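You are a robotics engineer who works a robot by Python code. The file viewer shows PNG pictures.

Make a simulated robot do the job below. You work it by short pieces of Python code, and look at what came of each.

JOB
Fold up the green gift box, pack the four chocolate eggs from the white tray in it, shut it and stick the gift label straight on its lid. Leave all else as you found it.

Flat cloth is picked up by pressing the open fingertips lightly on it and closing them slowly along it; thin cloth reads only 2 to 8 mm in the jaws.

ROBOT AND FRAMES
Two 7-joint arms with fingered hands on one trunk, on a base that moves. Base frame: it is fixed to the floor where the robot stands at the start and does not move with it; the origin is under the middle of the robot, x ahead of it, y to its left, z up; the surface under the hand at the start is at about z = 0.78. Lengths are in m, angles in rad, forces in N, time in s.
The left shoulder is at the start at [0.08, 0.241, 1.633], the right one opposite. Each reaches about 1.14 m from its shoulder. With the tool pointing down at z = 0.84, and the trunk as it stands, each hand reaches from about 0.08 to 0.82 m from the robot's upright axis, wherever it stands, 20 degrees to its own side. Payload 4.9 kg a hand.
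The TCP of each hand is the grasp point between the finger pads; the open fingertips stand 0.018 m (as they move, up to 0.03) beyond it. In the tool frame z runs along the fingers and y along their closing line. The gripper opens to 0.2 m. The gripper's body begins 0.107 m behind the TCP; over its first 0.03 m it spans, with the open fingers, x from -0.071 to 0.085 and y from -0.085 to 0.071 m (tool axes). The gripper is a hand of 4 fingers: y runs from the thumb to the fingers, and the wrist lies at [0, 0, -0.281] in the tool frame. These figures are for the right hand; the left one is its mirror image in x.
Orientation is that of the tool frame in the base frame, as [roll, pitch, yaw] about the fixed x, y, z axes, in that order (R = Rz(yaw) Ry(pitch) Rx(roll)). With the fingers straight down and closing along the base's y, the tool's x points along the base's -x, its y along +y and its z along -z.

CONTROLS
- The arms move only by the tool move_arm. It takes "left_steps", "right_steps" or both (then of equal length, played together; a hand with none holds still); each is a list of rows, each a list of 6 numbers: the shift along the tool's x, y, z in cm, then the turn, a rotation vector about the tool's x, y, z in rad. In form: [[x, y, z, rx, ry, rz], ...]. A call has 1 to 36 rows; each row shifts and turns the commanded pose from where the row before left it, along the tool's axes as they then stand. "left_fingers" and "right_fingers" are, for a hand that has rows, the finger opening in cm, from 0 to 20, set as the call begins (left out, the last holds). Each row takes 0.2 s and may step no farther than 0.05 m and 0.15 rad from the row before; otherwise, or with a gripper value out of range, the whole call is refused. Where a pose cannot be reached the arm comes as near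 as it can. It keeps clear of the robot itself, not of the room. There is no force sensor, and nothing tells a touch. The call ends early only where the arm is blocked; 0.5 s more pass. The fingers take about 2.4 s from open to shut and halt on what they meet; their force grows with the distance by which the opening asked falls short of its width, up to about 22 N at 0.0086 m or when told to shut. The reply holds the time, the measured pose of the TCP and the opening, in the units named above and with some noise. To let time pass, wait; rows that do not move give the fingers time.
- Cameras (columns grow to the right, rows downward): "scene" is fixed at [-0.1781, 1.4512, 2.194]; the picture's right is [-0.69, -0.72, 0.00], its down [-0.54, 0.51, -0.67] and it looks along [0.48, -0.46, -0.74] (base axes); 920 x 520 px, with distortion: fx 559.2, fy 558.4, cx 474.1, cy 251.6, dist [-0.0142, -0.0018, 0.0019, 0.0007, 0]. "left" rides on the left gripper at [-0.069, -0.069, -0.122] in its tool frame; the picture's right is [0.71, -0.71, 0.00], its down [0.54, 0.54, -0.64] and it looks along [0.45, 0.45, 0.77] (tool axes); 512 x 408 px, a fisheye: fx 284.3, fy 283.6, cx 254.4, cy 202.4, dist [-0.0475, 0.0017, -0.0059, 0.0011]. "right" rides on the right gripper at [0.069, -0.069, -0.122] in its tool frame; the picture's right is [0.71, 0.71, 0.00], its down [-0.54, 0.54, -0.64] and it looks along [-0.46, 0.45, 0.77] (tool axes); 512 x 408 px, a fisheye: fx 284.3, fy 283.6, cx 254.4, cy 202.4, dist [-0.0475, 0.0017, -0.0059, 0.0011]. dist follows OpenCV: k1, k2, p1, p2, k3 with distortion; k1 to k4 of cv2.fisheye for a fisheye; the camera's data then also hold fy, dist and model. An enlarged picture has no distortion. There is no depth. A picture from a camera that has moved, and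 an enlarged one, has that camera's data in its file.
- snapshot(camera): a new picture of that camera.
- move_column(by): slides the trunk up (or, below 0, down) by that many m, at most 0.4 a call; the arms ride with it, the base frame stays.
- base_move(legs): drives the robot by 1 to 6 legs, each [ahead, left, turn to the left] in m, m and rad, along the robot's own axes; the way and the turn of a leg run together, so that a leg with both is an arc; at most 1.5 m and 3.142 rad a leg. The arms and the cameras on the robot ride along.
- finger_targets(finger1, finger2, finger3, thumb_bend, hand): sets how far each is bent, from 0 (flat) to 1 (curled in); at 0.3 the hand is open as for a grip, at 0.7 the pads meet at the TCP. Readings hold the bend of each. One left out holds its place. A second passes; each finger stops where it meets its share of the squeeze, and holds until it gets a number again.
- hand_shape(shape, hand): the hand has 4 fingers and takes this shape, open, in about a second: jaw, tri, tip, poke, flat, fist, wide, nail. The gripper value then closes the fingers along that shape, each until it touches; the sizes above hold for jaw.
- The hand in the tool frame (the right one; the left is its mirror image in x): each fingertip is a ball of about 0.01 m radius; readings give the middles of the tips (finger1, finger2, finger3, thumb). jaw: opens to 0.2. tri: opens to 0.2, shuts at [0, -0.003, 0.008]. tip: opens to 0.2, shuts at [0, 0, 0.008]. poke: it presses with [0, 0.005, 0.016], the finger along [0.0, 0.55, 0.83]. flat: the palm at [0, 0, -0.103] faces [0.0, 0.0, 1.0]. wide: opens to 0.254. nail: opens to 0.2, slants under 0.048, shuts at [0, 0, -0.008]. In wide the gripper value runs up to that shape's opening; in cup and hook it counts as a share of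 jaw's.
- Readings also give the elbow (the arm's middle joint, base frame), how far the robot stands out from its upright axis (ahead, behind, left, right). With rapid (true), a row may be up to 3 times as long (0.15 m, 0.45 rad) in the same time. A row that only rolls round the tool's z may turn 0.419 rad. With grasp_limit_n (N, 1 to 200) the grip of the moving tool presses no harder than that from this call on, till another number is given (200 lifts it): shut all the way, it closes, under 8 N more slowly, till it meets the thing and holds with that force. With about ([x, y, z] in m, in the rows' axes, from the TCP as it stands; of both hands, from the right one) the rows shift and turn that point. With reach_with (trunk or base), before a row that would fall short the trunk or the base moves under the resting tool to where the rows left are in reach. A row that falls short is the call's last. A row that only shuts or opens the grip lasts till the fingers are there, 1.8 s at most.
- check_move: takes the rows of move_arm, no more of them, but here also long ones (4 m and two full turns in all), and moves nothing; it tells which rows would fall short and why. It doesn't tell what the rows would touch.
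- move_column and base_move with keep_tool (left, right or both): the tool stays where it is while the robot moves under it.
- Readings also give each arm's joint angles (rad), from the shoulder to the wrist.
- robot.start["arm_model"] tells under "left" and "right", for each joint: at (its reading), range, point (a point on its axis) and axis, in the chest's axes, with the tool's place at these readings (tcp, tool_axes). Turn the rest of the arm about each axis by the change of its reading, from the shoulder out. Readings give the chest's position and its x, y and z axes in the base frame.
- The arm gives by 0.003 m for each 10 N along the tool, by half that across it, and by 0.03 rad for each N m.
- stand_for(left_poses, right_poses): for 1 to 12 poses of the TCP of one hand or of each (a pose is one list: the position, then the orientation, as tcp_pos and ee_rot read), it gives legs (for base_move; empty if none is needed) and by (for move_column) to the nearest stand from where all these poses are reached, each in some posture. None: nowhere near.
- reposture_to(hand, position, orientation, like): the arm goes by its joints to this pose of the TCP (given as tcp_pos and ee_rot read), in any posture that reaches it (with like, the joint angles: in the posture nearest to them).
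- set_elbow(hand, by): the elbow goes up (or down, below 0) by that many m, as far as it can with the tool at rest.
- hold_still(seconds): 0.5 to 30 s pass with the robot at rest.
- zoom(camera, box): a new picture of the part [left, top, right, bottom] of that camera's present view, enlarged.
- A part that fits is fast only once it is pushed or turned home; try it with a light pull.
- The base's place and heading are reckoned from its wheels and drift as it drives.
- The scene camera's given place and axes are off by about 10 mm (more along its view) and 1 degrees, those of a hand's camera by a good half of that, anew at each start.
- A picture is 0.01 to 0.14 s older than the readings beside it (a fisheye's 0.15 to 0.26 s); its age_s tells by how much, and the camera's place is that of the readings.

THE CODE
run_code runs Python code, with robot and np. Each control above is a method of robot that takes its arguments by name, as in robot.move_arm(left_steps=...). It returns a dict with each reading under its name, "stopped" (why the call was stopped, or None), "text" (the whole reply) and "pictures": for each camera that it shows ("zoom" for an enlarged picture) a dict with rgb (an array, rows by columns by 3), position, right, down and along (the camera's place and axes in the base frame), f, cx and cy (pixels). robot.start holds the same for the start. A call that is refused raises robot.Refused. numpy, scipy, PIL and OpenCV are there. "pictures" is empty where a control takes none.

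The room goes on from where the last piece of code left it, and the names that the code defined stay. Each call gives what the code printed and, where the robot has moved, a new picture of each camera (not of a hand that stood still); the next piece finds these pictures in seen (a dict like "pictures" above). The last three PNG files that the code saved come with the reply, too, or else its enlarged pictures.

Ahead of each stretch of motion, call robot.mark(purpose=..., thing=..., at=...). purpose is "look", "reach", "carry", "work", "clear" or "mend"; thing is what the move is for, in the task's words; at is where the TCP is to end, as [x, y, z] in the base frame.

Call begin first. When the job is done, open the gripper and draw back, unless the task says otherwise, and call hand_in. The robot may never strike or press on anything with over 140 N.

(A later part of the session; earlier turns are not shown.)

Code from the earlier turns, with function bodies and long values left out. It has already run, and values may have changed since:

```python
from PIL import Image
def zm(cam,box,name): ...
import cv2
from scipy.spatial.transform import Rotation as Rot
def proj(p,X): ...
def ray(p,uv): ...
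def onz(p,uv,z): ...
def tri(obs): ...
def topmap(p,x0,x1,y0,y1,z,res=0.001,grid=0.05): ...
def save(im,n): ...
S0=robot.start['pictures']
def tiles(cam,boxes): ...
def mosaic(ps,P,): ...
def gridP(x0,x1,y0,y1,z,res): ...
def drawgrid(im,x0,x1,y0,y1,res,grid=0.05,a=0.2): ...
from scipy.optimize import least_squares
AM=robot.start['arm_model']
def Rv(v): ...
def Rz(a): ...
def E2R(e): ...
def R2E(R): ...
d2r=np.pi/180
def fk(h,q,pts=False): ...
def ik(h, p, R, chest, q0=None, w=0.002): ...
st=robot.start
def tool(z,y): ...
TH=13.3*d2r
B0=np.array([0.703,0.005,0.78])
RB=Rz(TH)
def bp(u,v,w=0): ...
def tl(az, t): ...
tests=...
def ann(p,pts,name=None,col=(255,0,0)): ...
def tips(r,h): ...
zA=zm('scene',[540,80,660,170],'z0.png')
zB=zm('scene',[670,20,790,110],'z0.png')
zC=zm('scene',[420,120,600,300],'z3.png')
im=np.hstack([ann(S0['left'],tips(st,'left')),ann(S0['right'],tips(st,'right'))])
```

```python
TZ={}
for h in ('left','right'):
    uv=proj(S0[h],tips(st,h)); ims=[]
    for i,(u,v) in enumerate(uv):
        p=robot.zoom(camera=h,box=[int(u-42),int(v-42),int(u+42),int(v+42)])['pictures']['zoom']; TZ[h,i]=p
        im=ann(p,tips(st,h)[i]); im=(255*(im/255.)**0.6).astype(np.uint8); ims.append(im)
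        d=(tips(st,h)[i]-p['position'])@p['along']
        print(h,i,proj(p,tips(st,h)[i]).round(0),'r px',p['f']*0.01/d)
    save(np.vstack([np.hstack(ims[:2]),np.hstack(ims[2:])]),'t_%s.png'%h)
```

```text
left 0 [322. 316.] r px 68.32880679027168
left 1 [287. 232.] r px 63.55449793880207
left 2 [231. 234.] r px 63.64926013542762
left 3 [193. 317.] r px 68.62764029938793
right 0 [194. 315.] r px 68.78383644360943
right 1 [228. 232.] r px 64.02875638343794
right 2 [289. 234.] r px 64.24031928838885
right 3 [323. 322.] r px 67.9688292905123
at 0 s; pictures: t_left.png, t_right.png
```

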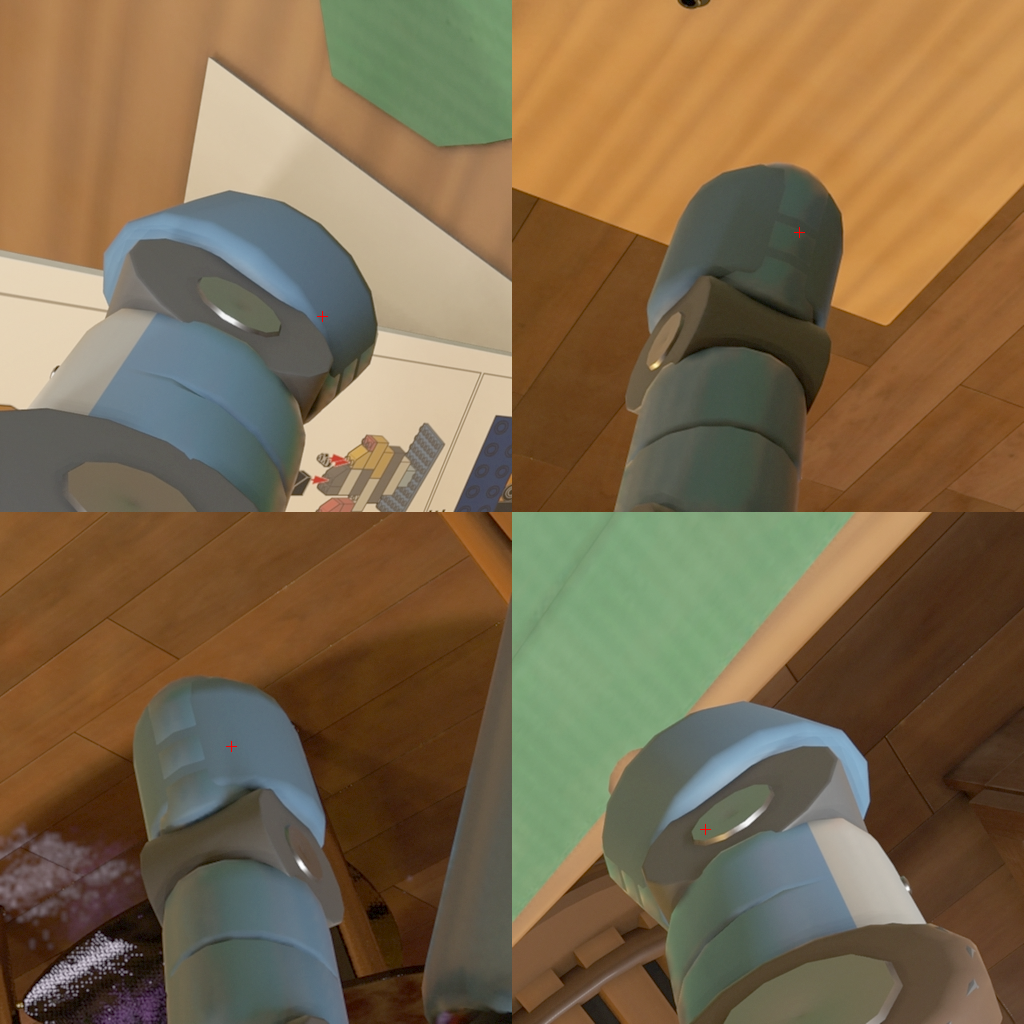

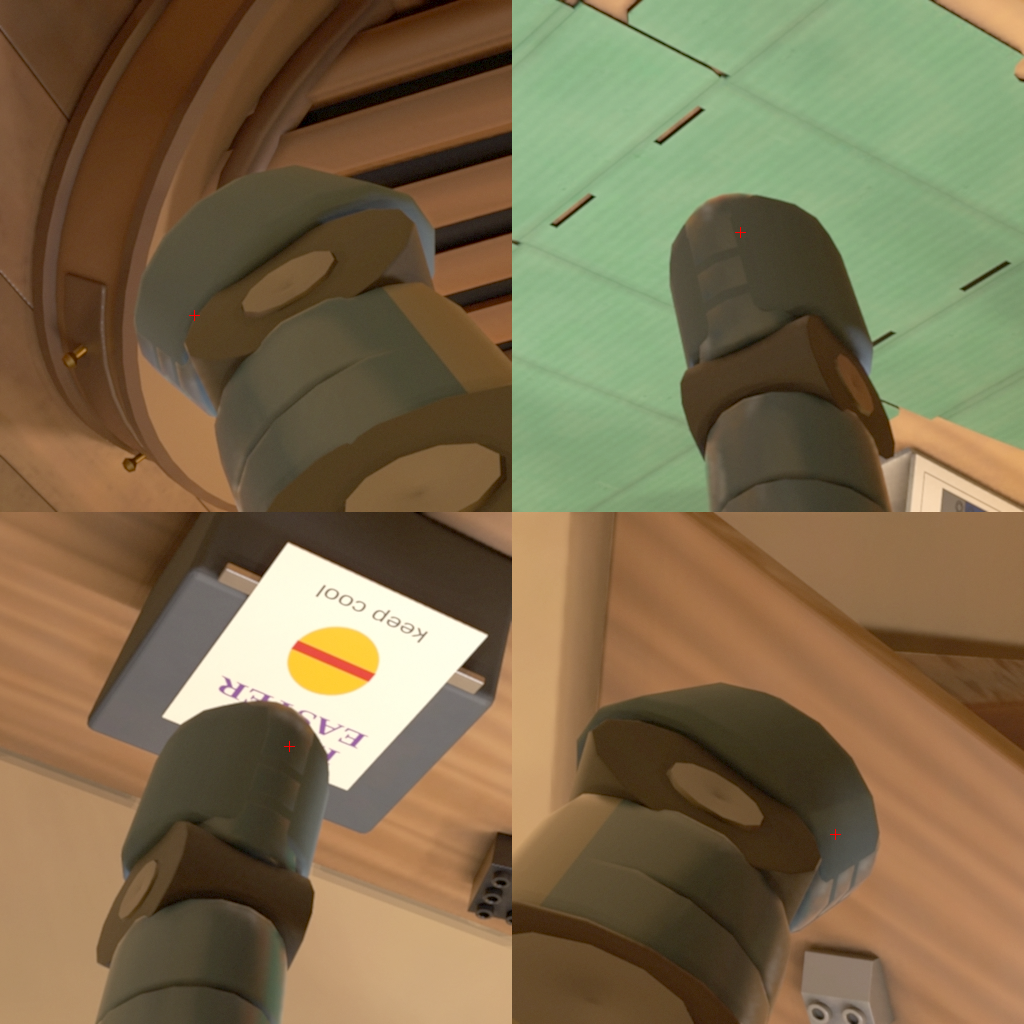

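```python
CAL={'left':np.zeros(6),'right':np.zeros(6),'scene':np.zeros(6)}
def cor(p,cam,c=None):
    c=CAL[cam] if c is None else c
    R=np.array([p['right'],p['down'],p['along']]).T
    U,_,Vt=np.linalg.svd(R); R=U@Vt
    q=dict(p); q['position']=p['position']+R@c[:3]; R2=R@Rv(c[3:])
    q['right'],q['down'],q['along']=R2.T
    return q
def pin(p):
    q={k:v for k,v in p.items() if k in('position','right','down','along')}; q.update(f=1000.,cx=0.,cy=0.); return q
OBS=[]  # (cam, pic, dir in cam frame, point id or xyz, sigma rad, group)
def camdir(p,X):
    d=np.array([p['right'],p['down'],p['along']])@(np.array(X)-p['position']); return d/np.linalg.norm(d)
def obs_uv(cam,p,uv,pt,sig,g=0):
    OBS.append((cam,pin(p),camdir(p,p['position']+ray(p,uv)[0]),pt,sig,g))
def obs_X(cam,p,X,pt,sig,g=0):
    OBS.append((cam,pin(p),camdir(p,X),pt,sig,g))
R1={'sRB':(714,553),'sRF':(741,671),'sLF':(395,747),'cFR':(764,726),'cBR':(711,496),'cFL':(401,805),'iRB':(989,450),'iRF':(1034,653),'fR':(793,851),'iLB':(72,648),'dL':(179,300),'dR':(746,181)}
L1={'sLB':(402,646),'sLF':(428,760),'sRF':(759,683),'cFR':(778,735),'cFL':(434,816),'cBL':(382,593),'iLB':(120,667),'iLF':(165,864),'fR':(806,857),'dL':(218,334)}
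S1={'sLB':(383,436),'sLF':(398,504),'sRB':(581,394),'sRF':(596,463),'cFR':(607,493),'cFL':(401,539),'cBL':(372,405),'cBR':(578,360),'iLB':(214,446),'iLF':(240,563),'iRF':(763,454),'dR':(600,179),'fR':(623,567)}
for k,(c,r) in R1.items(): obs_X('right',S0['right'],[1.1-r*.0006,0.35-c*.0006,0.78],k,0.0012)
for k,(c,r) in L1.items(): obs_X('left',S0['left'],[1.1-r*.0006,0.35-c*.0006,0.78],k,0.0015)
for k,(c,r) in S1.items(): obs_X('scene',S0['scene'],[1.1-r*.001,0.5-c*.001,0.78],k,0.0005)
tL,tR=tips(st,'left'),tips(st,'right')
def outw(t,i,d=0.002):
    c=t.mean(0); e=t[i]-c; return t[i]+d*e/np.linalg.norm(e)
for i,uv in ((0,(254,292)),(1,(274,459)),(2,(562,466))): obs_uv('scene',zA,uv,outw(tL,i),0.0008)
for i,uv in enumerate(((567,466),(316,461),(261,333),(499,339))): obs_uv('scene',zB,uv,outw(tR,i),0.0008)
for (h,i),uv in {('left',1):(250,248),('left',2):(213,246),('right',1):(240,275),('right',2):(248,273)}.items():
    obs_uv(h,TZ[h,i],uv,outw(tL if h=='left' else tR,i)+[0,0,0.002],0.008)
PTS={}; GRP={0:np.zeros(3)}; ZT=[0.782]
def BA(verbose=True):
    names=sorted({o[3] for o in OBS if isinstance(o[3],str)}); gs=sorted({o[5] for o in OBS if o[5]!=0})
    cams=['left','right','scene']
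    for n in names:
        if n not in PTS:
            o=[o for o in OBS if isinstance(o[3],str) and o[3]==n][0]; p=o[1]; d=o[2]@np.array([p['right'],p['down'],p['along']])
            PTS[n]=p['position']+d*(0.782-p['position'][2])/d[2]
    x0=np.r_[np.concatenate([CAL[c] for c in cams]),ZT[0],np.concatenate([PTS[n] for n in names]),np.concatenate([GRP.get(g,np.zeros(3)) for g in gs]) if gs else []]
    def f(x):
        C={c:x[6*i:6*i+6] for i,c in enumerate(cams)}; z=x[18]; P={n:x[19+3*i:22+3*i] for i,n in enumerate(names)}
        G={g:x[19+3*len(names)+3*i:22+3*len(names)+3*i] for i,g in enumerate(gs)}; G[0]=np.zeros(3)
        r=[]; cache={}
        for cam,p,d,pt,sig,g in OBS:
            key=(cam,tuple(p['position']),tuple(p['along']))
            if key not in cache: cache[key]=cor(p,cam,C[cam])
            X=P[pt] if isinstance(pt,str) else np.array(pt)
            if g!=0: X=Rz(G[g][2])@(X-[0.7,0,0])+[0.7+G[g][0],G[g][1],0]
            r.append((camdir(cache[key],X)-d)/sig)
        r=list(np.concatenate(r))
        for c in cams:
            s=(0.012,0.015) if c=='scene' else (0.004,0.008)
            r+=list(C[c][:3]/s[0])+list(C[c][3:]/s[1])
        r.append((z-0.782)/0.006)
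        r+=[(P[n][2]-z)/0.0003 for n in names if not n.startswith('_')]
        for g in gs: r+=list(G[g]/[0.01,0.01,0.02])
        return np.array(r)
    s=least_squares(f,x0,loss='soft_l1',x_scale=0.001,max_nfev=30); x=s.x
    for i,c in enumerate(cams): CAL[c]=x[6*i:6*i+6]
    ZT[0]=x[18]
    for i,n in enumerate(names): PTS[n]=x[19+3*i:22+3*i]
    for i,g in enumerate(gs): GRP[g]=x[19+3*len(names)+3*i:22+3*len(names)+3*i]
    cov=np.linalg.inv(s.jac.T@s.jac); sd=np.sqrt(np.diag(cov))
    rr=np.linalg.norm(f(x)[:3*len(OBS)].reshape(-1,3),axis=1)
    if verbose:
        for i,c in enumerate(cams): print(c,(CAL[c]*1000).round(1),(sd[6*i:6*i+6]*1000).round(1))
        print('z',ZT[0].round(4),sd[18].round(4),'rms',np.sqrt((rr**2).mean()).round(2),GRP)
        print([(OBS[i][0],OBS[i][3] if isinstance(OBS[i][3],str) else 'tip',rr[i].round(1)) for i in np.argsort(-rr)[:6]])
BA()
for n in PTS: print(n,PTS[n].round(4))
c=cor(zC,'scene')
print('card bottom',onz(c,[(578,253),(368,447),(244,372)],0.782))
for uv in ((495,39),(258,219)):
    print([onz(c,uv,z).round(3) for z in (1.0,1.03,1.06,1.09)])
```

```text
left [ 3.5  0.4 -1.5  1.3  0.3 -0.9] [1.8 1.9 1.8 5.4 4.5 3.2]
right [ 1.4 -0.4  6.   8.7  0.5 -9.9] [1.5 1.4 2.3 2.6 3.1 3.1]
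scene [  7.8 -12.1  24.6   7.4 -14.  -13.5] [ 6.2  5.4 11.3  3.5  4.   2.1]
z 0.7817 0.0016 rms 0.45 {0: array([0., 0., 0.])}
[('right', 'dL', np.float64(1.2)), ('scene', 'tip', np.float64(1.0)), ('scene', 'cFR', np.float64(0.9)), ('right', 'sRF', np.float64(0.8)), ('right', 'cFR', np.float64(0.7)), ('right', 'fR', np.float64(0.6))]
cBL [0.7424 0.1174 0.7817]
cBR [ 0.7911 -0.089   0.7817]
cFL [0.6088 0.0863 0.7818]
cFR [ 0.6577 -0.12    0.7817]
dL [0.8982 0.2158 0.7817]
dR [ 0.974  -0.1086  0.7817]
fR [ 0.5847 -0.1371  0.7817]
iLB [0.6979 0.2746 0.7817]
iLF [0.5803 0.2473 0.7818]
iRB [ 0.8201 -0.2498  0.7817]
iRF [ 0.7018 -0.2766  0.7817]
sLB [0.7109 0.1056 0.7817]
sLF [0.6426 0.09   0.7818]
sRB [ 0.7574 -0.0918  0.7818]
sRF [ 0.6888 -0.1082  0.7818]
card bottom [[0.74599551 0.21599308 0.782     ]
 [0.69055045 0.63084709 0.782     ]
 [0.87506152 0.66077712 0.782     ]]
[array([0.934, 0.194, 1.   ]), array([0.906, 0.225, 1.03 ]), array([0.878, 0.256, 1.06 ]), array([0.85 , 0.288, 1.09 ])]
[array([0.878, 0.623, 1.   ]), array([0.852, 0.643, 1.03 ]), array([0.825, 0.664, 1.06 ]), array([0.799, 0.684, 1.09 ])]
at 0 s; pictures: none, as the robot has not moved
```

```python
c=cor(S0['scene'],'scene')
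save(topmap(c,-0.8,1.4,-1.2,1.6,0.0,res=0.003,grid=0.2),'m1.png')
save(topmap(c,0.3,1.2,0.5,1.5,0.78,res=0.001,grid=0.05),'m2.png')
a=zm('scene',[700,180,920,480],'z1.png')
```

```text
at 0 s; pictures: m1.png, m2.png, z1.png
```

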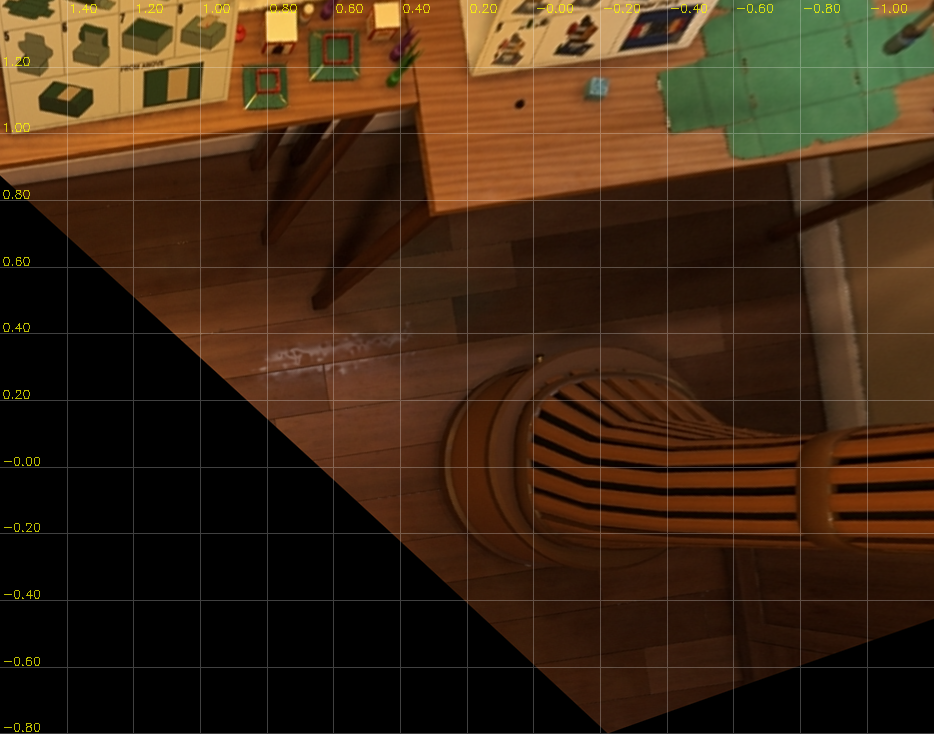

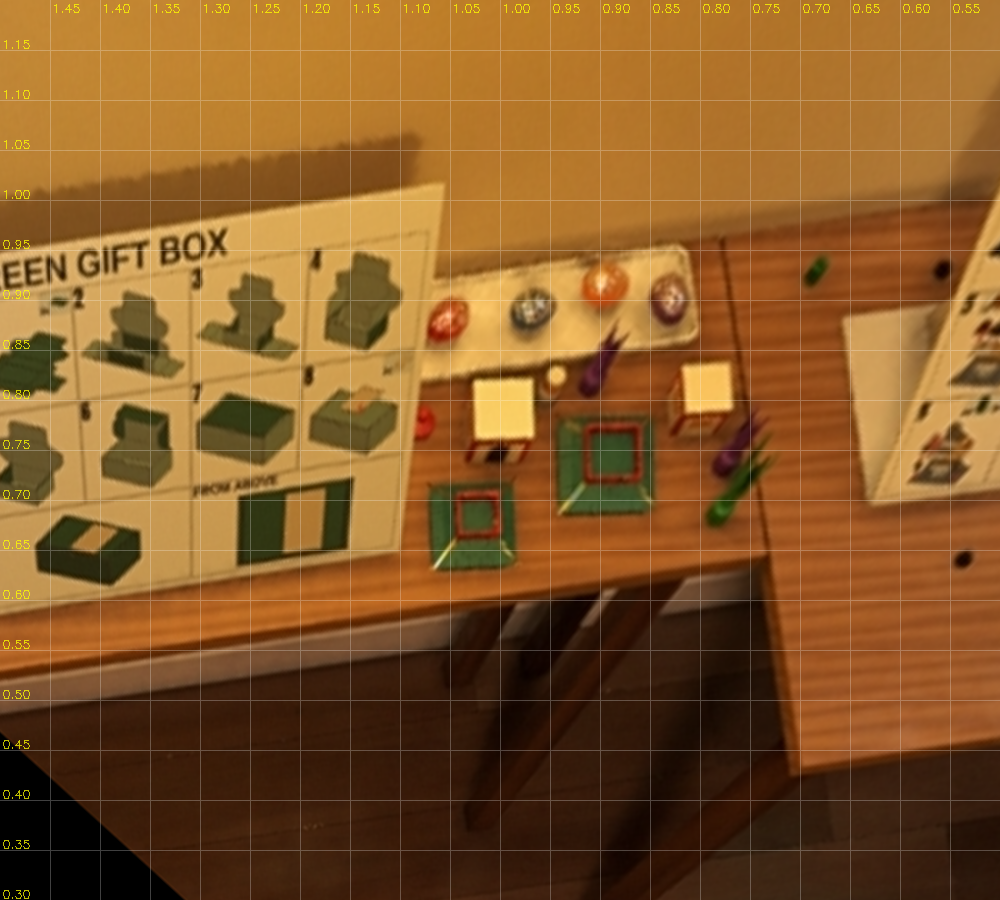

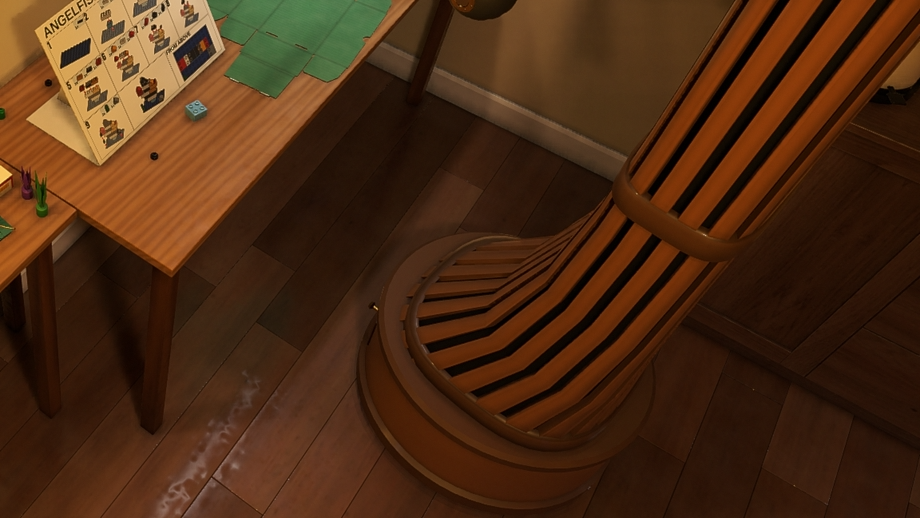

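```python
B0=np.array([0.700,-0.001,0.780]); TH=13.3*d2r; RB=Rz(TH)
LAST=[robot.start]; CMD={}
def pose(r,h): return np.array(r[h+'_tcp_pos']),E2R(r[h+'_ee_rot'])
def sync(r,hs=('left','right')):
    for h in hs: CMD[h]=pose(r,h)
def toB(X): return (np.array(X)-B0)@RB
def rep(r,hs=('left','right')):
    LAST[0]=r
    print('t',r.get('t'),'stopped',r['stopped'],'base',r.get('robot x, y, heading'),'chest z',r.get('chest position',[0,0,0])[2])
    for h in hs:
        p,R=pose(r,h); e=(p-CMD[h][0])@RB if h in CMD else 0; er=Rot.from_matrix(R@CMD[h][1].T).as_rotvec()@RB if h in CMD else 0
        print(' ',h,'tcpB',(toB(p)*1000).round(1),'err',np.round(e*1000,1),np.round(er*1000),'w',r[h+'_grip_width'],r[h+'_shape'],r[h+'_bend'])
        print('    tipsB',(toB(tips(r,h))*1000).round(1).tolist(),'q',r[h+'_joint angles'])
def leg(r,x,y,th):
    x0,y0,t0=r['robot x, y, heading']; d=Rz(t0)[:2,:2].T@np.array([x-x0,y-y0]); a=th-t0
    M=np.array([[np.sin(a),-(1-np.cos(a))],[1-np.cos(a),np.sin(a)]])/a if abs(a)>1e-4 else np.eye(2)
    v=np.linalg.solve(M,d); return [float(v[0]),float(v[1]),float(a)]
tgt=bp(-0.56,-0.02); L=leg(st,tgt[0],tgt[1],TH); print(tgt,L)
robot.mark(purpose='reach',thing='green gift box',at=[float(v) for v in bp(-0.13,-0.06,0.01)])
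r=robot.base_move(legs=[L]); sync(r); rep(r); P1=r['pictures']; print(P1.keys())
r=robot.move_column(by=-0.08); sync(r); rep(r)
r=robot.hand_shape(shape='nail',hand='right'); rep(r); print(r['text'])
```

```text
[ 0.15962083 -0.14929143  0.78      ] [0.14338758203267193, -0.167974886072856, 0.23712879051524585]
t 2.3 stopped None base [0.1676, -0.1554, 0.238] chest z 1.6322
  left tcpB [117.4 128.9 298.9] err [0. 0. 0.] [0. 0. 0.] w 0.1996 jaw [0.3, 0.3, 0.3, 0.3]
    tipsB [[227.2, 129.2, 290.5], [116.5, 238.2, 291.3], [7.4, 128.3, 291.1], [117.6, 19.2, 289.8]] q [-0.234, 0.372, 0.113, 1.628, -0.047, -1.997, 1.679]
  right tcpB [  23.3 -519.4  284.2] err [0. 0. 0.] [0. 0. 0.] w 0.2 jaw [0.3, 0.3, 0.3, 0.3]
    tipsB [[-85.6, -519.6, 277.0], [23.3, -410.2, 276.9], [132.4, -518.9, 276.3], [23.1, -629.4, 275.7]] q [0.773, 0.286, -0.361, 1.733, 0.112, -1.997, -1.95]
dict_keys([])
t 3.9 stopped None base [0.1674, -0.1553, 0.238] chest z 1.5536
  left tcpB [116.8 129.5 221.7] err [0. 0. 0.] [0. 0. 0.] w 0.1996 jaw [0.3, 0.3, 0.3, 0.3]
    tipsB [[226.6, 129.8, 213.3], [115.8, 238.7, 214.0], [6.8, 128.7, 213.9], [117.1, 19.7, 212.7]] q [-0.237, 0.374, 0.117, 1.628, -0.047, -1.997, 1.679]
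  right tcpB [  23.3 -518.8  204.6] err [0. 0. 0.] [0. 0. 0.] w 0.2 jaw [0.3, 0.3, 0.3, 0.3]
    tipsB [[-85.6, -518.9, 197.2], [23.3, -409.6, 197.2], [132.4, -518.3, 196.9], [23.1, -628.8, 196.2]] q [0.773, 0.288, -0.363, 1.731, 0.112, -1.997, -1.95]
t 4.8 stopped None base [0.1674, -0.1553, 0.238] chest z 1.5536
  left tcpB [116.7 129.5 221.2] err [-0.1  0.  -0.5] [0. 0. 0.] w 0.1996 jaw [0.3, 0.3, 0.3, 0.3]
    tipsB [[226.5, 129.8, 212.8], [115.7, 238.7, 213.5], [6.7, 128.8, 213.4], [117.0, 19.7, 212.2]] q [-0.237, 0.374, 0.117, 1.627, -0.047, -1.995, 1.679]
  right tcpB [  23.3 -518.8  204.3] err [ 0.   0.  -0.3] [0. 0. 0.] w 0.2 nail [0.0, 0.3, 0.0, 0.3]
    tipsB [[-120.7, -519.5, 216.2], [23.3, -409.6, 196.9], [167.0, -518.7, 216.3], [23.1, -628.8, 195.9]] q [0.773, 0.288, -0.363, 1.73, 0.112, -1.997, -1.95]
t: 4.8
left_tcp_pos: [0.7838, 0.1519, 1.0012]
left_ee_rot: [3.139, -0.001, -2.905]
left_grip_width: 0.1996
left_shape: jaw
left_bend: [0.3, 0.3, 0.3, 0.3]
left_fingertips: [[-0.1098, -0.0002, 0.0083], [0.0005, 0.1092, 0.008], [0.11, -0.0003, 0.0079], [0.0002, -0.1098, 0.0087]]
left_joint angles: [-0.237, 0.374, 0.117, 1.627, -0.047, -1.995, 1.679]
left_elbow: [0.3917, 0.1042, 1.152]
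right_tcp_pos: [0.842, -0.5005, 0.9843]
right_ee_rot: [3.14, -0.001, -2.906]
right_grip_width: 0.2
right_shape: nail
right_bend: [0.0, 0.3, 0.0, 0.3]
right_fingertips: [[0.144, -0.0002, -0.0118], [-0.0004, 0.1092, 0.0076], [-0.1437, -0.0004, -0.0121], [0.0006, -0.11, 0.0082]]
right_joint angles: [0.773, 0.288, -0.363, 1.73, 0.112, -1.997, -1.95]
right_elbow: [0.448, -0.4405, 1.1361]
trunk travel left (down, up): [-0.57, 0.27]
robot x, y, heading: [0.1674, -0.1553, 0.238]
stands out: [0.792, 0.3, 0.333, 0.617]
chest position: [0.173, -0.1531, 1.5536]
chest axes: [[0.9725, 0.233, -0.0038], [-0.233, 0.9725, 0.0012], [0.004, -0.0002, 1.0]]
at 5 s; pictures: scene, right, left
```

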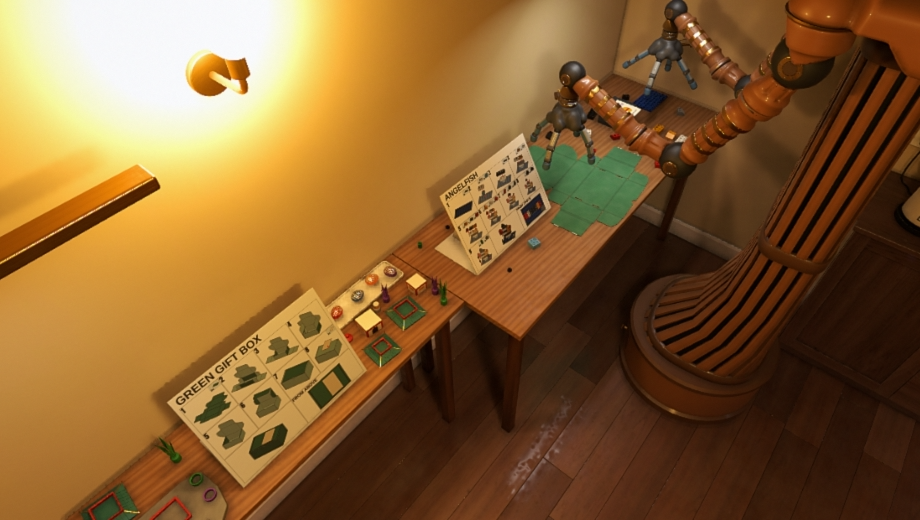

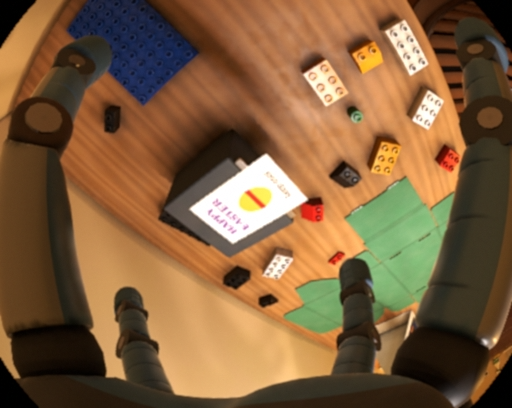

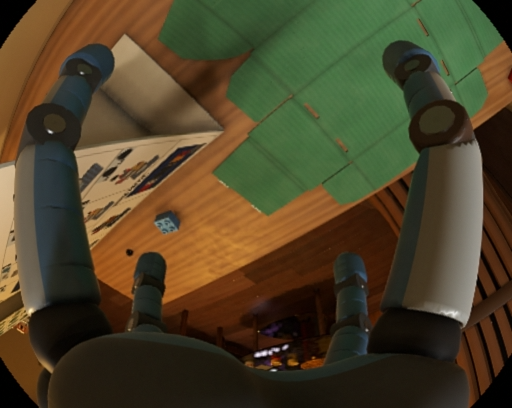

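```python
ST1=LAST[0]
TR1=tiles('right',[[330,160,430,260],[270,250,370,350],[380,180,470,270],[370,230,460,320]])
TL1=tiles('left',[[x,y,x+130,y+130] for x in (150,260,370) for y in (0,100)])
LB1=zm('right',[155,115,325,270],'z1.png')
LBs=zm('scene',[600,80,690,140],'z0.png')
args=(0.48,1.1,-0.32,0.35)
for T,n,cam in ((TR1,'m1.png','right'),(TL1,'m2.png','left')):
    save(drawgrid(mosaic([cor(p,cam) for p in T],gridP(*args,0.782,0.0006)),*args,0.0006),n)
```

```text
at 5 s; pictures: z0.png, m1.png, m2.png
```

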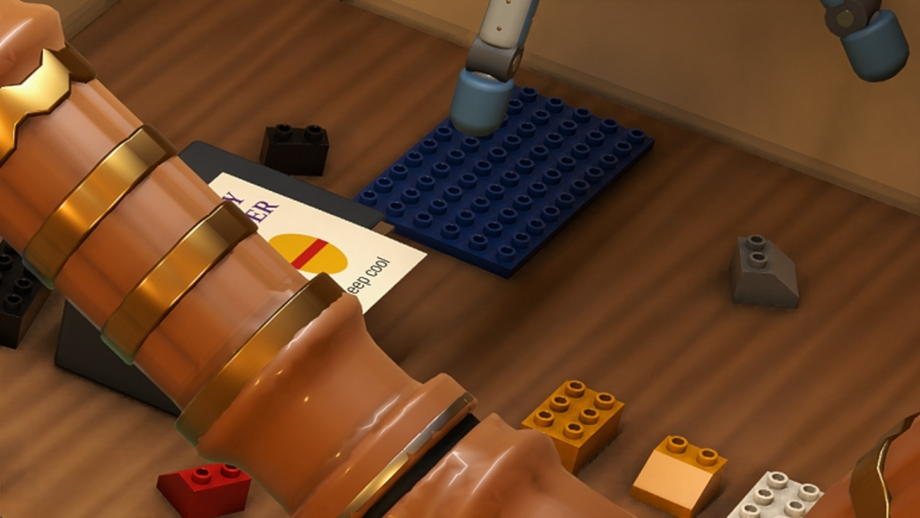

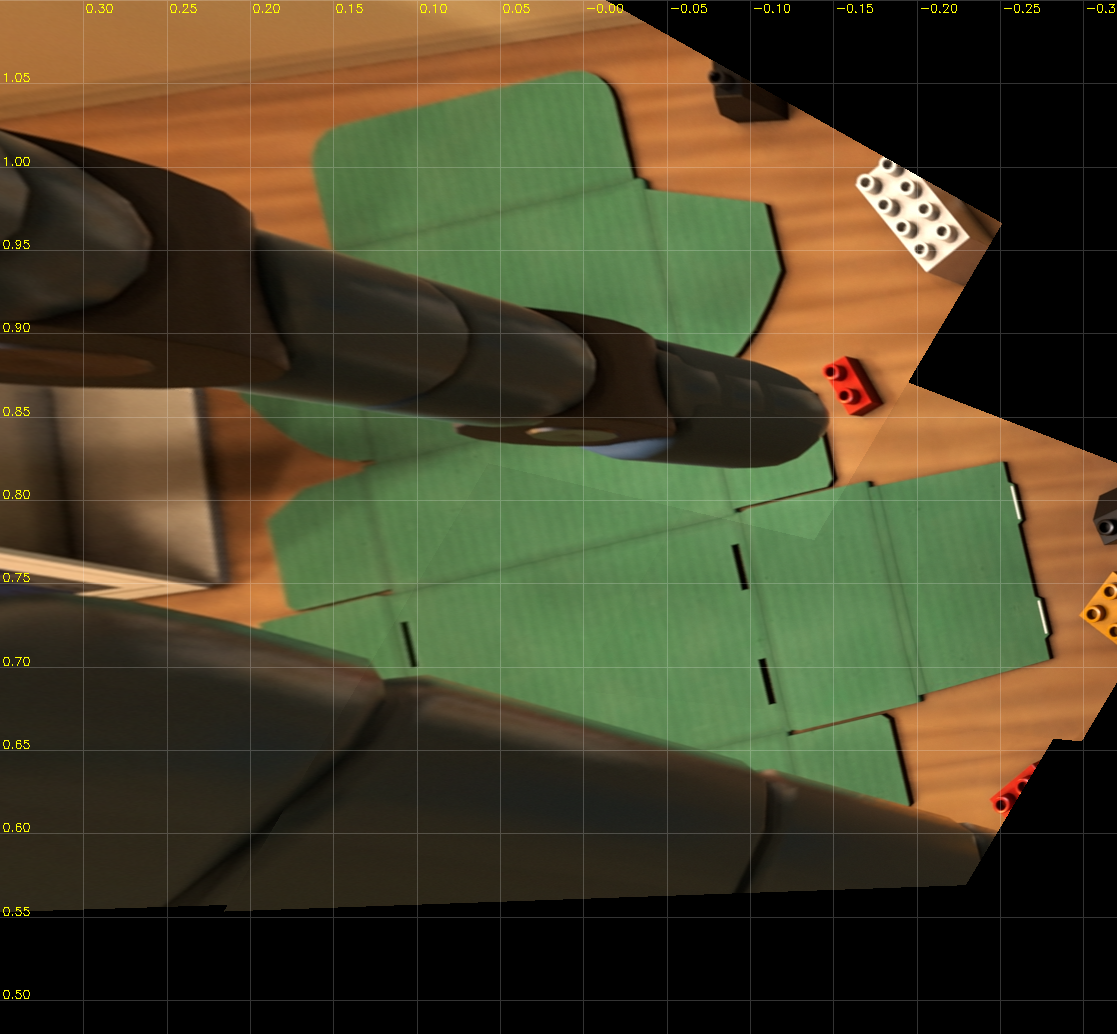

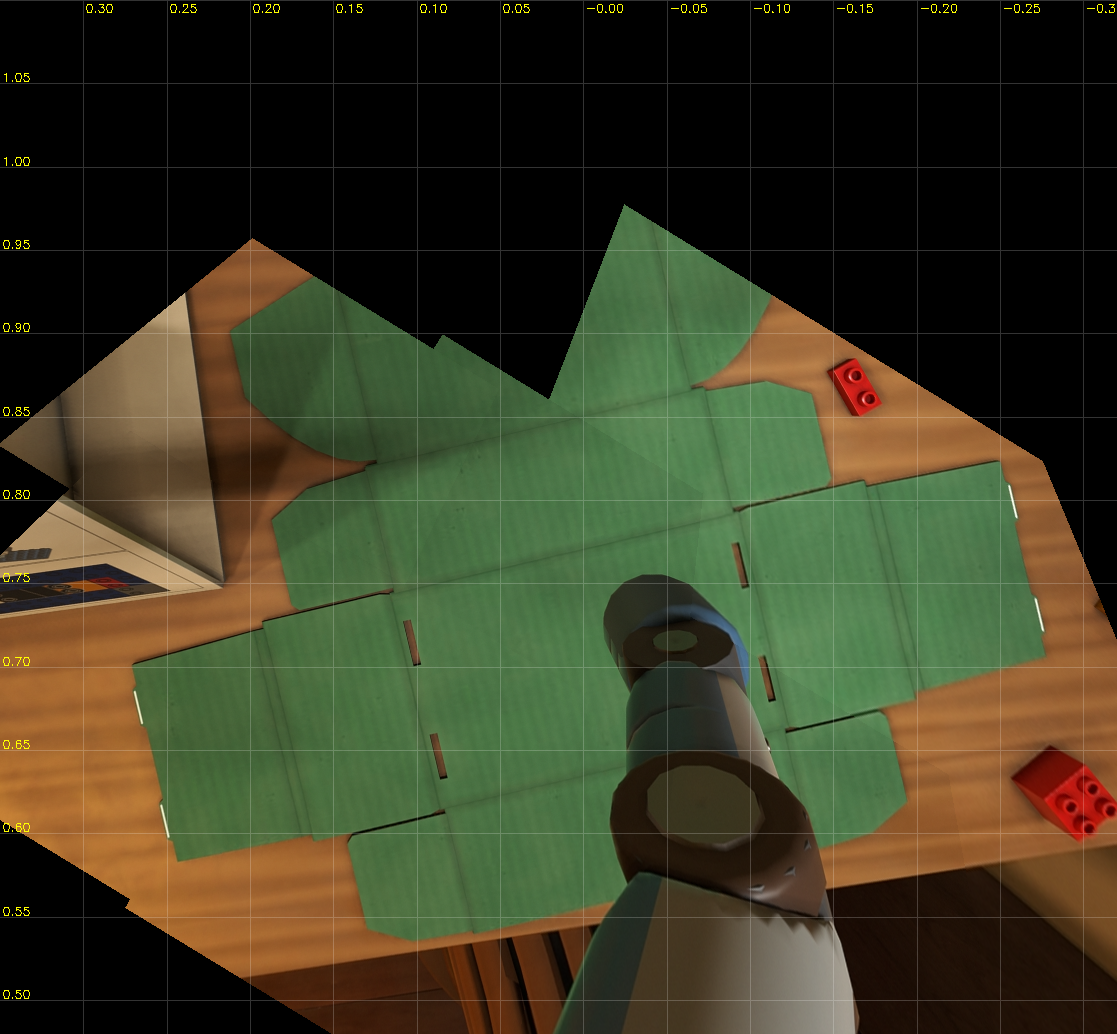

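```python
def obs_map(cam,T,D,args,res,z,sig,g):
    p=cor(T[0],cam)
    for k,(c,r) in D.items():
        OBS.append((cam,pin(T[0]),camdir(p,[args[1]-r*res,args[3]-c*res,z]),k,sig,g))
R2={'sRB':(740,566),'sRF':(766,681),'sLB':(408,644),'cBR':(737,510),'cFR':(789,733),'iRB':(1005,462),'iRF':(1051,659),'dR':(767,205),'cBL':(392,593)}
L2={'sLB':(412,642),'sLF':(438,756),'sRB':(740,565),'sRF':(767,678),'cBL':(392,591),'cFL':(444,813),'cBR':(734,510),'cFR':(786,731),'iLB':(133,665),'iLF':(177,861),'iRB':(1000,462),'iRF':(1046,657),'dL':(230,332)}
obs_map('right',TR1,R2,args,0.0006,0.782,0.0012,1); obs_map('left',TL1,L2,args,0.0006,0.782,0.0015,1)
BA()
def ing(X,g): G=GRP[g]; return Rz(G[2])@(np.array(X)-[0.7,0,0])+[0.7+G[0],G[1],0]
C=np.array([ing(PTS[n],1) for n in ('cFL','cFR','cBL','cBR')]); 
d=ing(PTS['iLB'],1)+ing(PTS['iLF'],1)-ing(PTS['iRB'],1)-ing(PTS['iRF'],1)
TH=np.arctan2(-d[0],d[1]); RB=Rz(TH); B0=C.mean(0); B0[2]=ZT[0]-0.002; print(B0,TH/d2r)
for n in PTS: print(n,(toB(ing(PTS[n],1))*1000).round(1))
def boxP(u0,u1,v0,v1,w,res): 
    G=gridP(u0,u1,v0,v1,w,res); return B0+G@RB.T
def bmap(T,cam,a,w,res,grid=0.02): return drawgrid(mosaic([cor(p,cam) for p in T],boxP(*a,w,res)),*a,res,grid)
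save(bmap(TL1,'left',(-0.2,0.25,-0.3,0.3),0.002,0.0005),'m1.png')
save(bmap(TR1,'right',(-0.1,0.4,-0.3,0.3),0.002,0.0005),'m2.png')
Image.fromarray(LB1['rgb']).save('z1.png')
```

```text
left [ 2.7  0.5 -2.1  1.4  2.3  0.4] [1.4 1.5 1.6 3.4 3.2 2.6]
right [  1.4  -0.6   7.    8.9   0.3 -10.3] [1.4 1.3 1.8 1.9 2.4 2.6]
scene [  7.7 -12.8  23.8   6.8 -13.9 -14. ] [5.6 5.3 9.7 3.3 3.5 2.1]
z 0.7813 0.0013 rms 0.56 {0: array([0., 0., 0.]), 1: array([ 0.00295538, -0.00276309,  0.00077944])}
[('left', 'dL', np.float64(1.2)), ('scene', 'cFR', np.float64(1.1)), ('right', 'sRF', np.float64(1.1)), ('scene', 'tip', np.float64(1.0)), ('right', 'dL', np.float64(1.0)), ('left', 'sRF', np.float64(1.0))]
[ 0.70285219 -0.00437962  0.77929191] 13.138202992641714
cBL [ 68.2 106.2   2. ]
cBR [  69.  -105.9    1.9]
cFL [-69. 106.   2.]
cFR [ -68.2 -106.4    2. ]
dL [242.4 166.2   2. ]
dR [ 242.7 -166.2    2. ]
fR [-143.2 -106.7    2. ]
iLB [ 60.4 268.9   1.9]
iLF [-60.4 269.5   2. ]
iRB [  60.6 -269.1    1.9]
iRF [ -60.6 -269.     2. ]
sLB [ 35.3 101.7   2. ]
sLF [-35.1 101.9   2. ]
sRB [  35.7 -101.3    2.1]
sRF [ -34.8 -101.8    2.2]
at 5 s; pictures: m1.png, m2.png, z1.png
```

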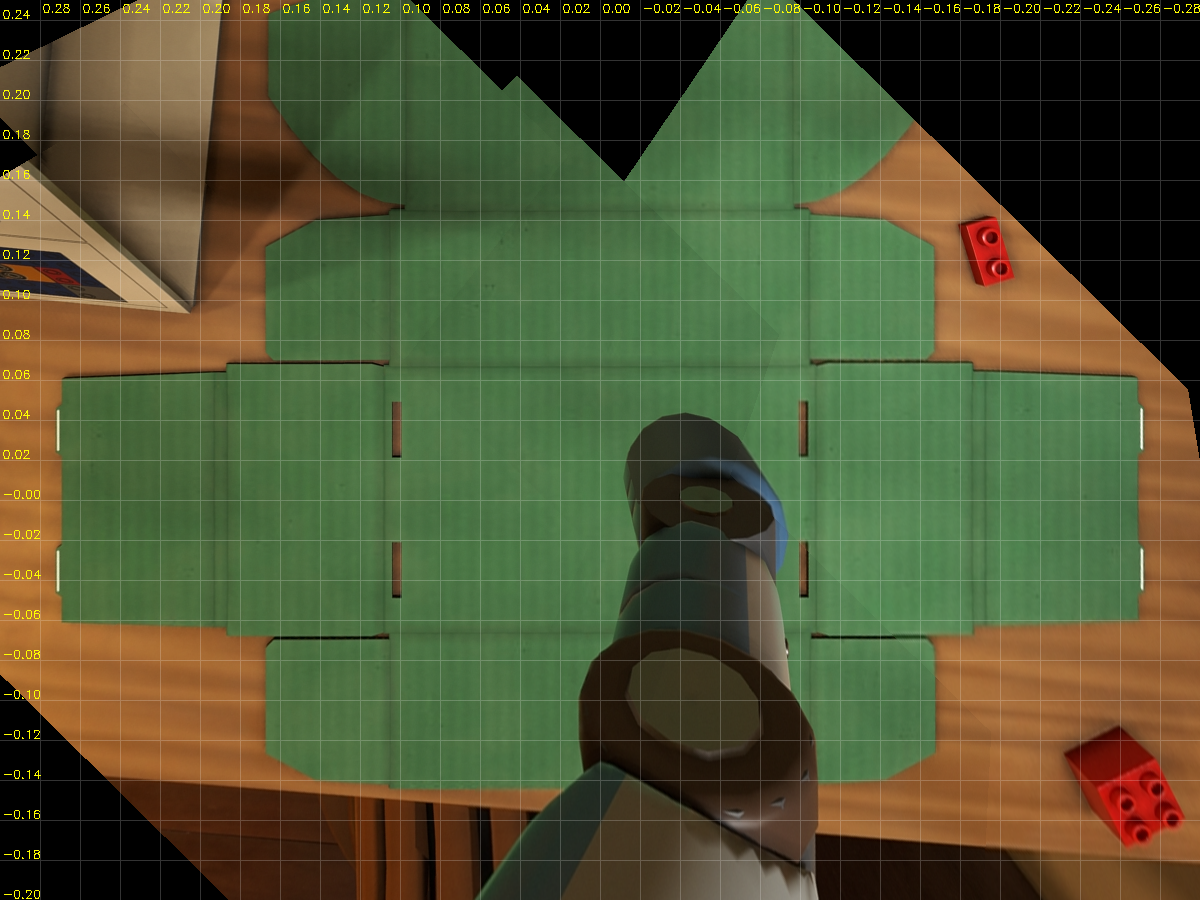

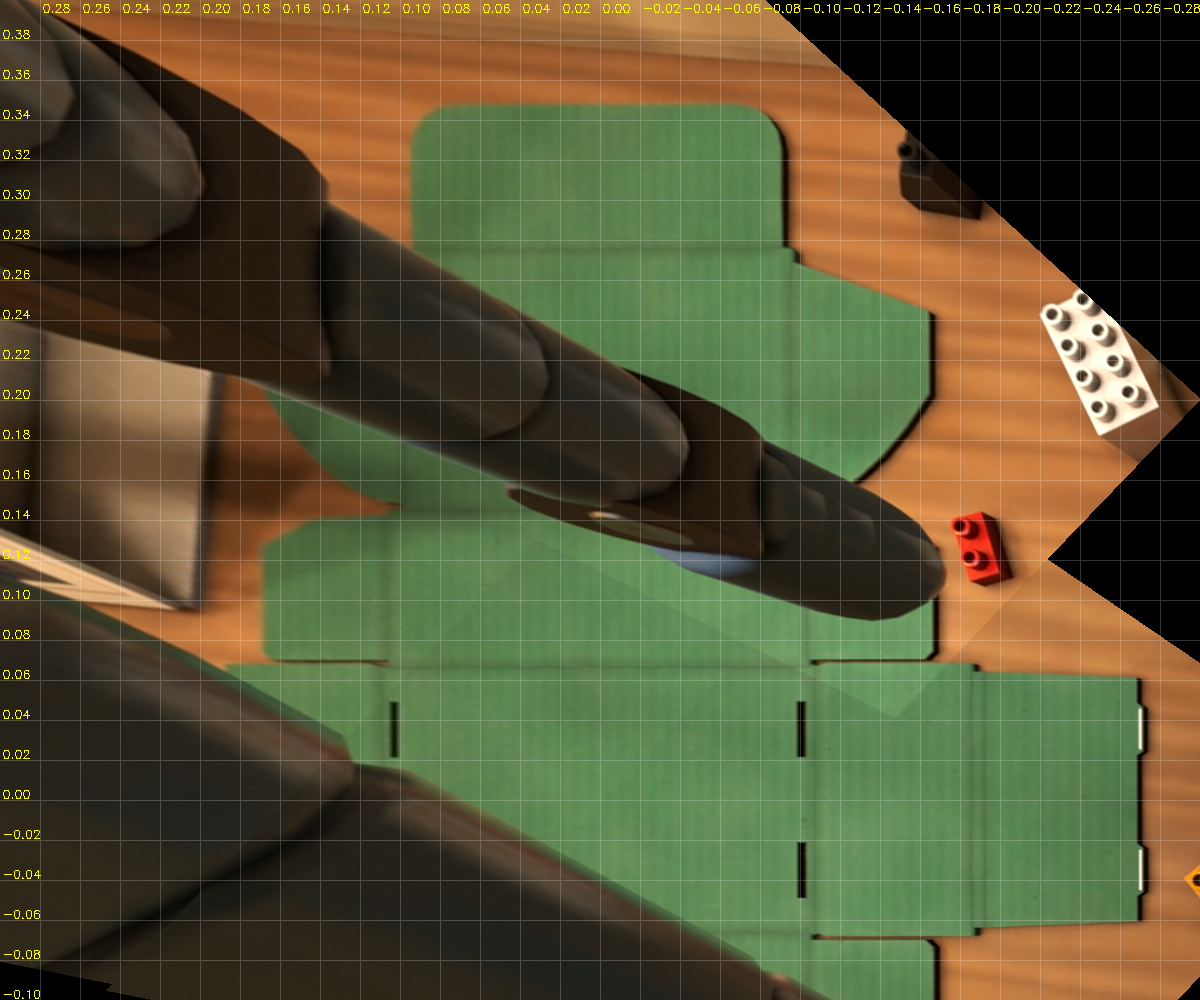

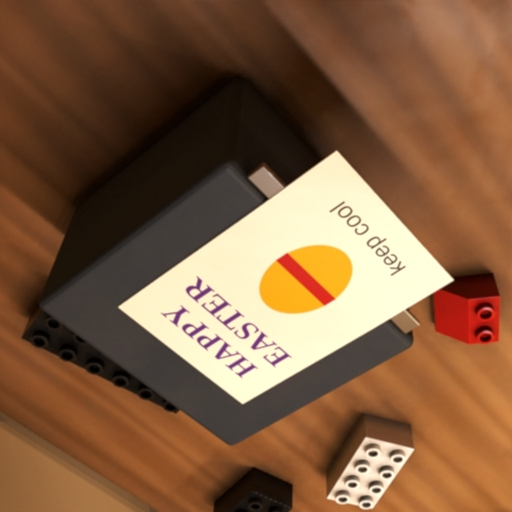

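```python
B0[2]=0.779
def Rdown(yaw):  # tool down, tool y at azimuth yaw (deg, box frame)
    return tool([0,0,-1],[np.cos(yaw*d2r),np.sin(yaw*d2r),0])
def lean(az,t): return Rv(np.array([-np.sin(az*d2r),np.cos(az*d2r),0])*t*d2r)
def OB(yaw,az=0,t=0): return lean(az,t)@Rdown(yaw)      # in box frame
def W(p,R): return (B0+RB@(np.array(p,float)/1000),RB@R)  # box frame mm -> base
def cur(h): return toB(CMD[h][0])*1000, RB.T@CMD[h][1]
def seg(a,b,n=None,ds=40,da=0.13):
    (p0,R0),(p1,R1)=a,b; p0=np.array(p0,float); p1=np.array(p1,float)
    rv=Rot.from_matrix(R1@R0.T).as_rotvec()
    if n is None: n=max(1,int(np.ceil(max(np.linalg.norm(p1-p0)/ds,np.linalg.norm(rv)/da))))
    return [(p0+(p1-p0)*s,Rv(rv*s)@R0) for s in np.arange(1,n+1)/n]
def path(h,keys,start=None,**k):
    a=cur(h) if start is None else start; out=[]
    for key in keys:
        out+=seg(a,key[:2],key[2] if len(key)>2 else None,**k); a=key[:2]
    return out
def rows(h,poses):
    p,R=CMD[h]; out=[]
    for q in poses:
        p1,R1=W(*q)
        out.append([float(v) for v in np.r_[R.T@(p1-p)*100,Rot.from_matrix(R.T@R1).as_rotvec()]]); p,R=p1,R1
    return out,(p,R)
def build(left,right):
    n=max(len(left or []),len(right or [])); kw={}; end={}
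    for h,ps in (('left',left),('right',right)):
        if ps:
            ps=list(ps)+[ps[-1]]*(n-len(ps)); kw[h+'_steps'],end[h]=rows(h,ps)
    return kw,end
def chk(left=None,right=None):
    kw,end=build(left,right)
    for k,v in kw.items():
        v=np.array(v); print(k,len(v),'max step',np.linalg.norm(v[:,:3],axis=1).max().round(2),np.linalg.norm(v[:,3:],axis=1).max().round(3))
    print(robot.check_move(**kw)['text'])
LOG=[]
def go(left=None,right=None,lf=None,rf=None,quiet=False,**k):
    kw,end=build(left,right)
    if lf is not None: kw['left_fingers']=lf
    if rf is not None: kw['right_fingers']=rf
    r=robot.move_arm(**kw,**k); CMD.update(end); LOG.append(r); LAST[0]=r
    if not quiet or r['stopped']: rep(r,list(end))
    if r['stopped']: print(r['text'][:600]); sync(r,list(end))
    return r
def mark(purpose,thing,p): robot.mark(purpose=purpose,thing=thing,at=[float(v) for v in B0+RB@(np.array(p,float)/1000)])
sync(LAST[0])
pl,Rl=cur('left'); pr,Rr=cur('right')
N=28; Lp=[]
for i in range(1,N+1):
    s=i/N; a=min(1,i/5); a=a*a*(3-2*a); b=np.clip((s-0.3)/0.7,0,1)
    p=np.array([pl[0]+(30-pl[0])*a, pl[1]+(55-pl[1])*a, pl[2]+(50-pl[2])*s])
    Lp.append((p,OB(90-225*s,90,25*b)))
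Rp=path('right',[((-125,-200,150),OB(25,180,5),17),((-127,-85,45),OB(0,180,8),11)])
chk(Lp,Rp)
```

```text
left_steps 28 max step 3.47 0.148
right_steps 28 max step 2.07 0.067
every row is in reach
left fingertips at the last pose, as now bent (base frame): [[0.628, 0.105, 0.79], [0.659, -0.032, 0.856], [0.811, 0.002, 0.856], [0.779, 0.14, 0.79]]
right fingertips at the last pose, as now bent (base frame): [[0.562, 0.023, 0.837], [0.703, -0.092, 0.832], [0.628, -0.257, 0.837], [0.492, -0.141, 0.802]]
at 5 s; pictures: scene
```

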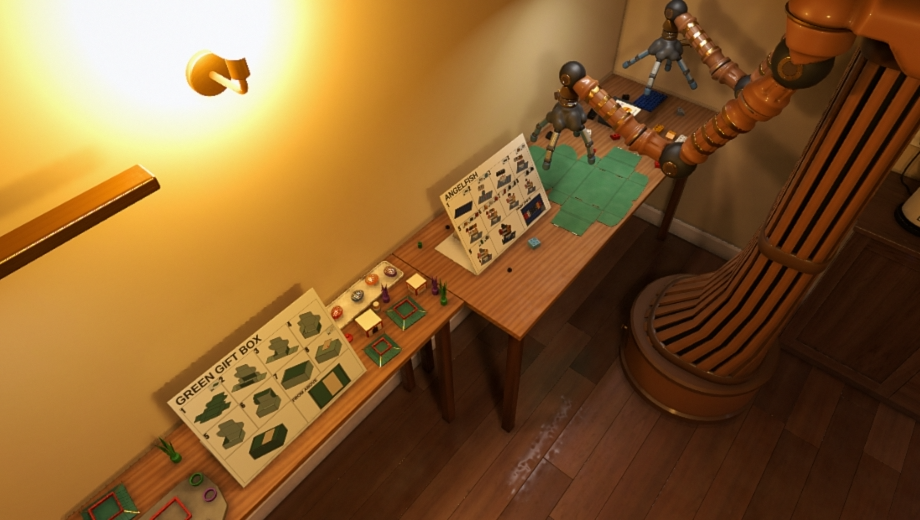

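```python
mark('reach','green gift box: front wall',(-127,-85,45))
r=go(Lp,Rp,lf=3,rf=4)
print(r['left_fingertips'],r['right_fingertips'])
```

```text
t 12.2 stopped None base [0.1674, -0.1553, 0.238] chest z 1.5522
  left tcpB [28.1 55.1 51.7] err [-1.9  0.1  1.7] [-2.  1. -4.] w 0.0296 jaw [0.64, 0.64, 0.64, 0.64]
    tipsB [[11.2, 67.3, 38.1], [10.1, 36.0, 51.4], [45.8, 36.0, 51.9], [46.4, 67.4, 37.1]] q [0.059, 0.115, -0.173, 1.492, 0.456, -1.559, -2.25]
  right tcpB [-128.9  -86.    47.8] err [-1.9 -1.   2.8] [ 3.  1. -2.] w 0.0385 nail [0.0, 0.67, 0.0, 0.57]
    tipsB [[-130.6, 59.8, 61.5], [-100.3, -85.9, 59.7], [-131.8, -232.5, 60.2], [-158.4, -86.5, 50.8]] q [0.284, -0.302, -0.609, 1.897, -0.209, -1.511, 0.298]
[[-0.0238, 0.0001, 0.0072], [-0.0005, 0.0249, 0.0084], [0.0248, -0.0003, 0.0079], [0.0006, -0.0252, 0.008]] [[0.1458, -0.0002, -0.0134], [0.0002, 0.0299, -0.0078], [-0.1465, -0.0008, -0.0131], [-0.0006, -0.0288, -0.007]]
at 12 s; pictures: scene, right, left
```

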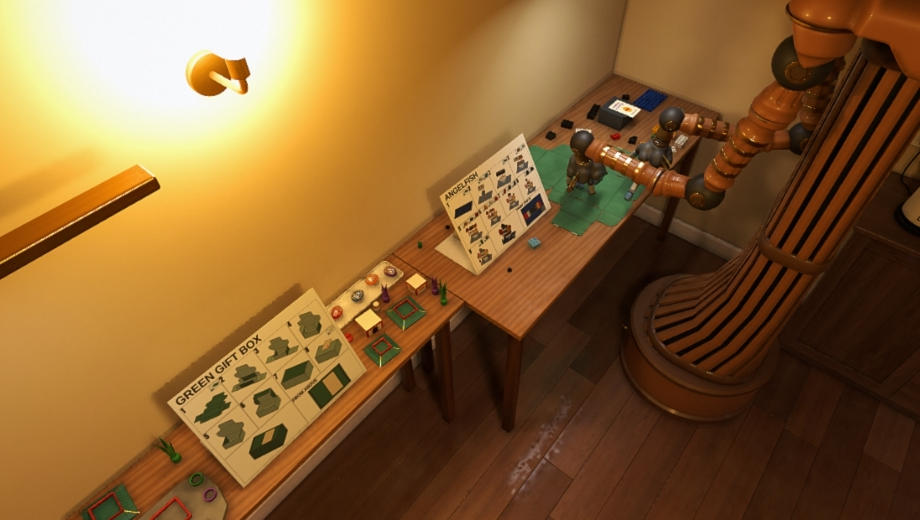

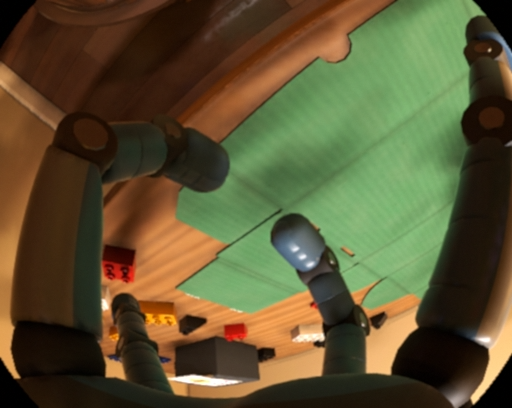

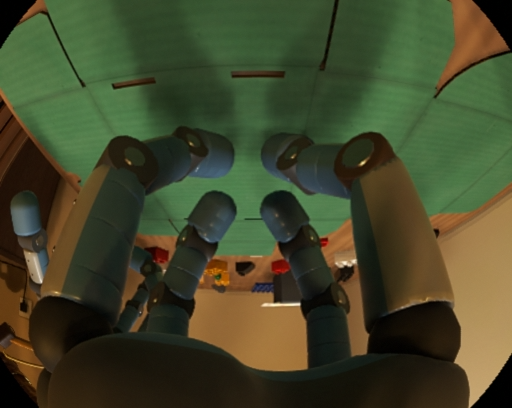

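```python
ST2=LAST[0]
a=zm('right',[130,90,260,220],'z1.png'); b=zm('right',[250,195,380,345],'z2.png')
save(np.hstack([(255*(x['rgb']/255.)**0.6).astype(np.uint8) for x in (a,b)]),'z1.png')
TR2=tiles('right',[[x,y,x+140,y+140] for x in (150,260,370) for y in (0,110,220)])
TL2=tiles('left',[[x,0,x+150,150] for x in (20,140,260,360)]+[[170,170,330,290]])
save(bmap(TR2,'right',(-0.2,0.1,-0.3,0.12),0.003,0.0004),'m1.png')
save(bmap(TL2,'left',(-0.16,0.2,-0.12,0.2),0.003,0.0004),'m2.png')
```

```text
at 12 s; pictures: z1.png, m1.png, m2.png
```

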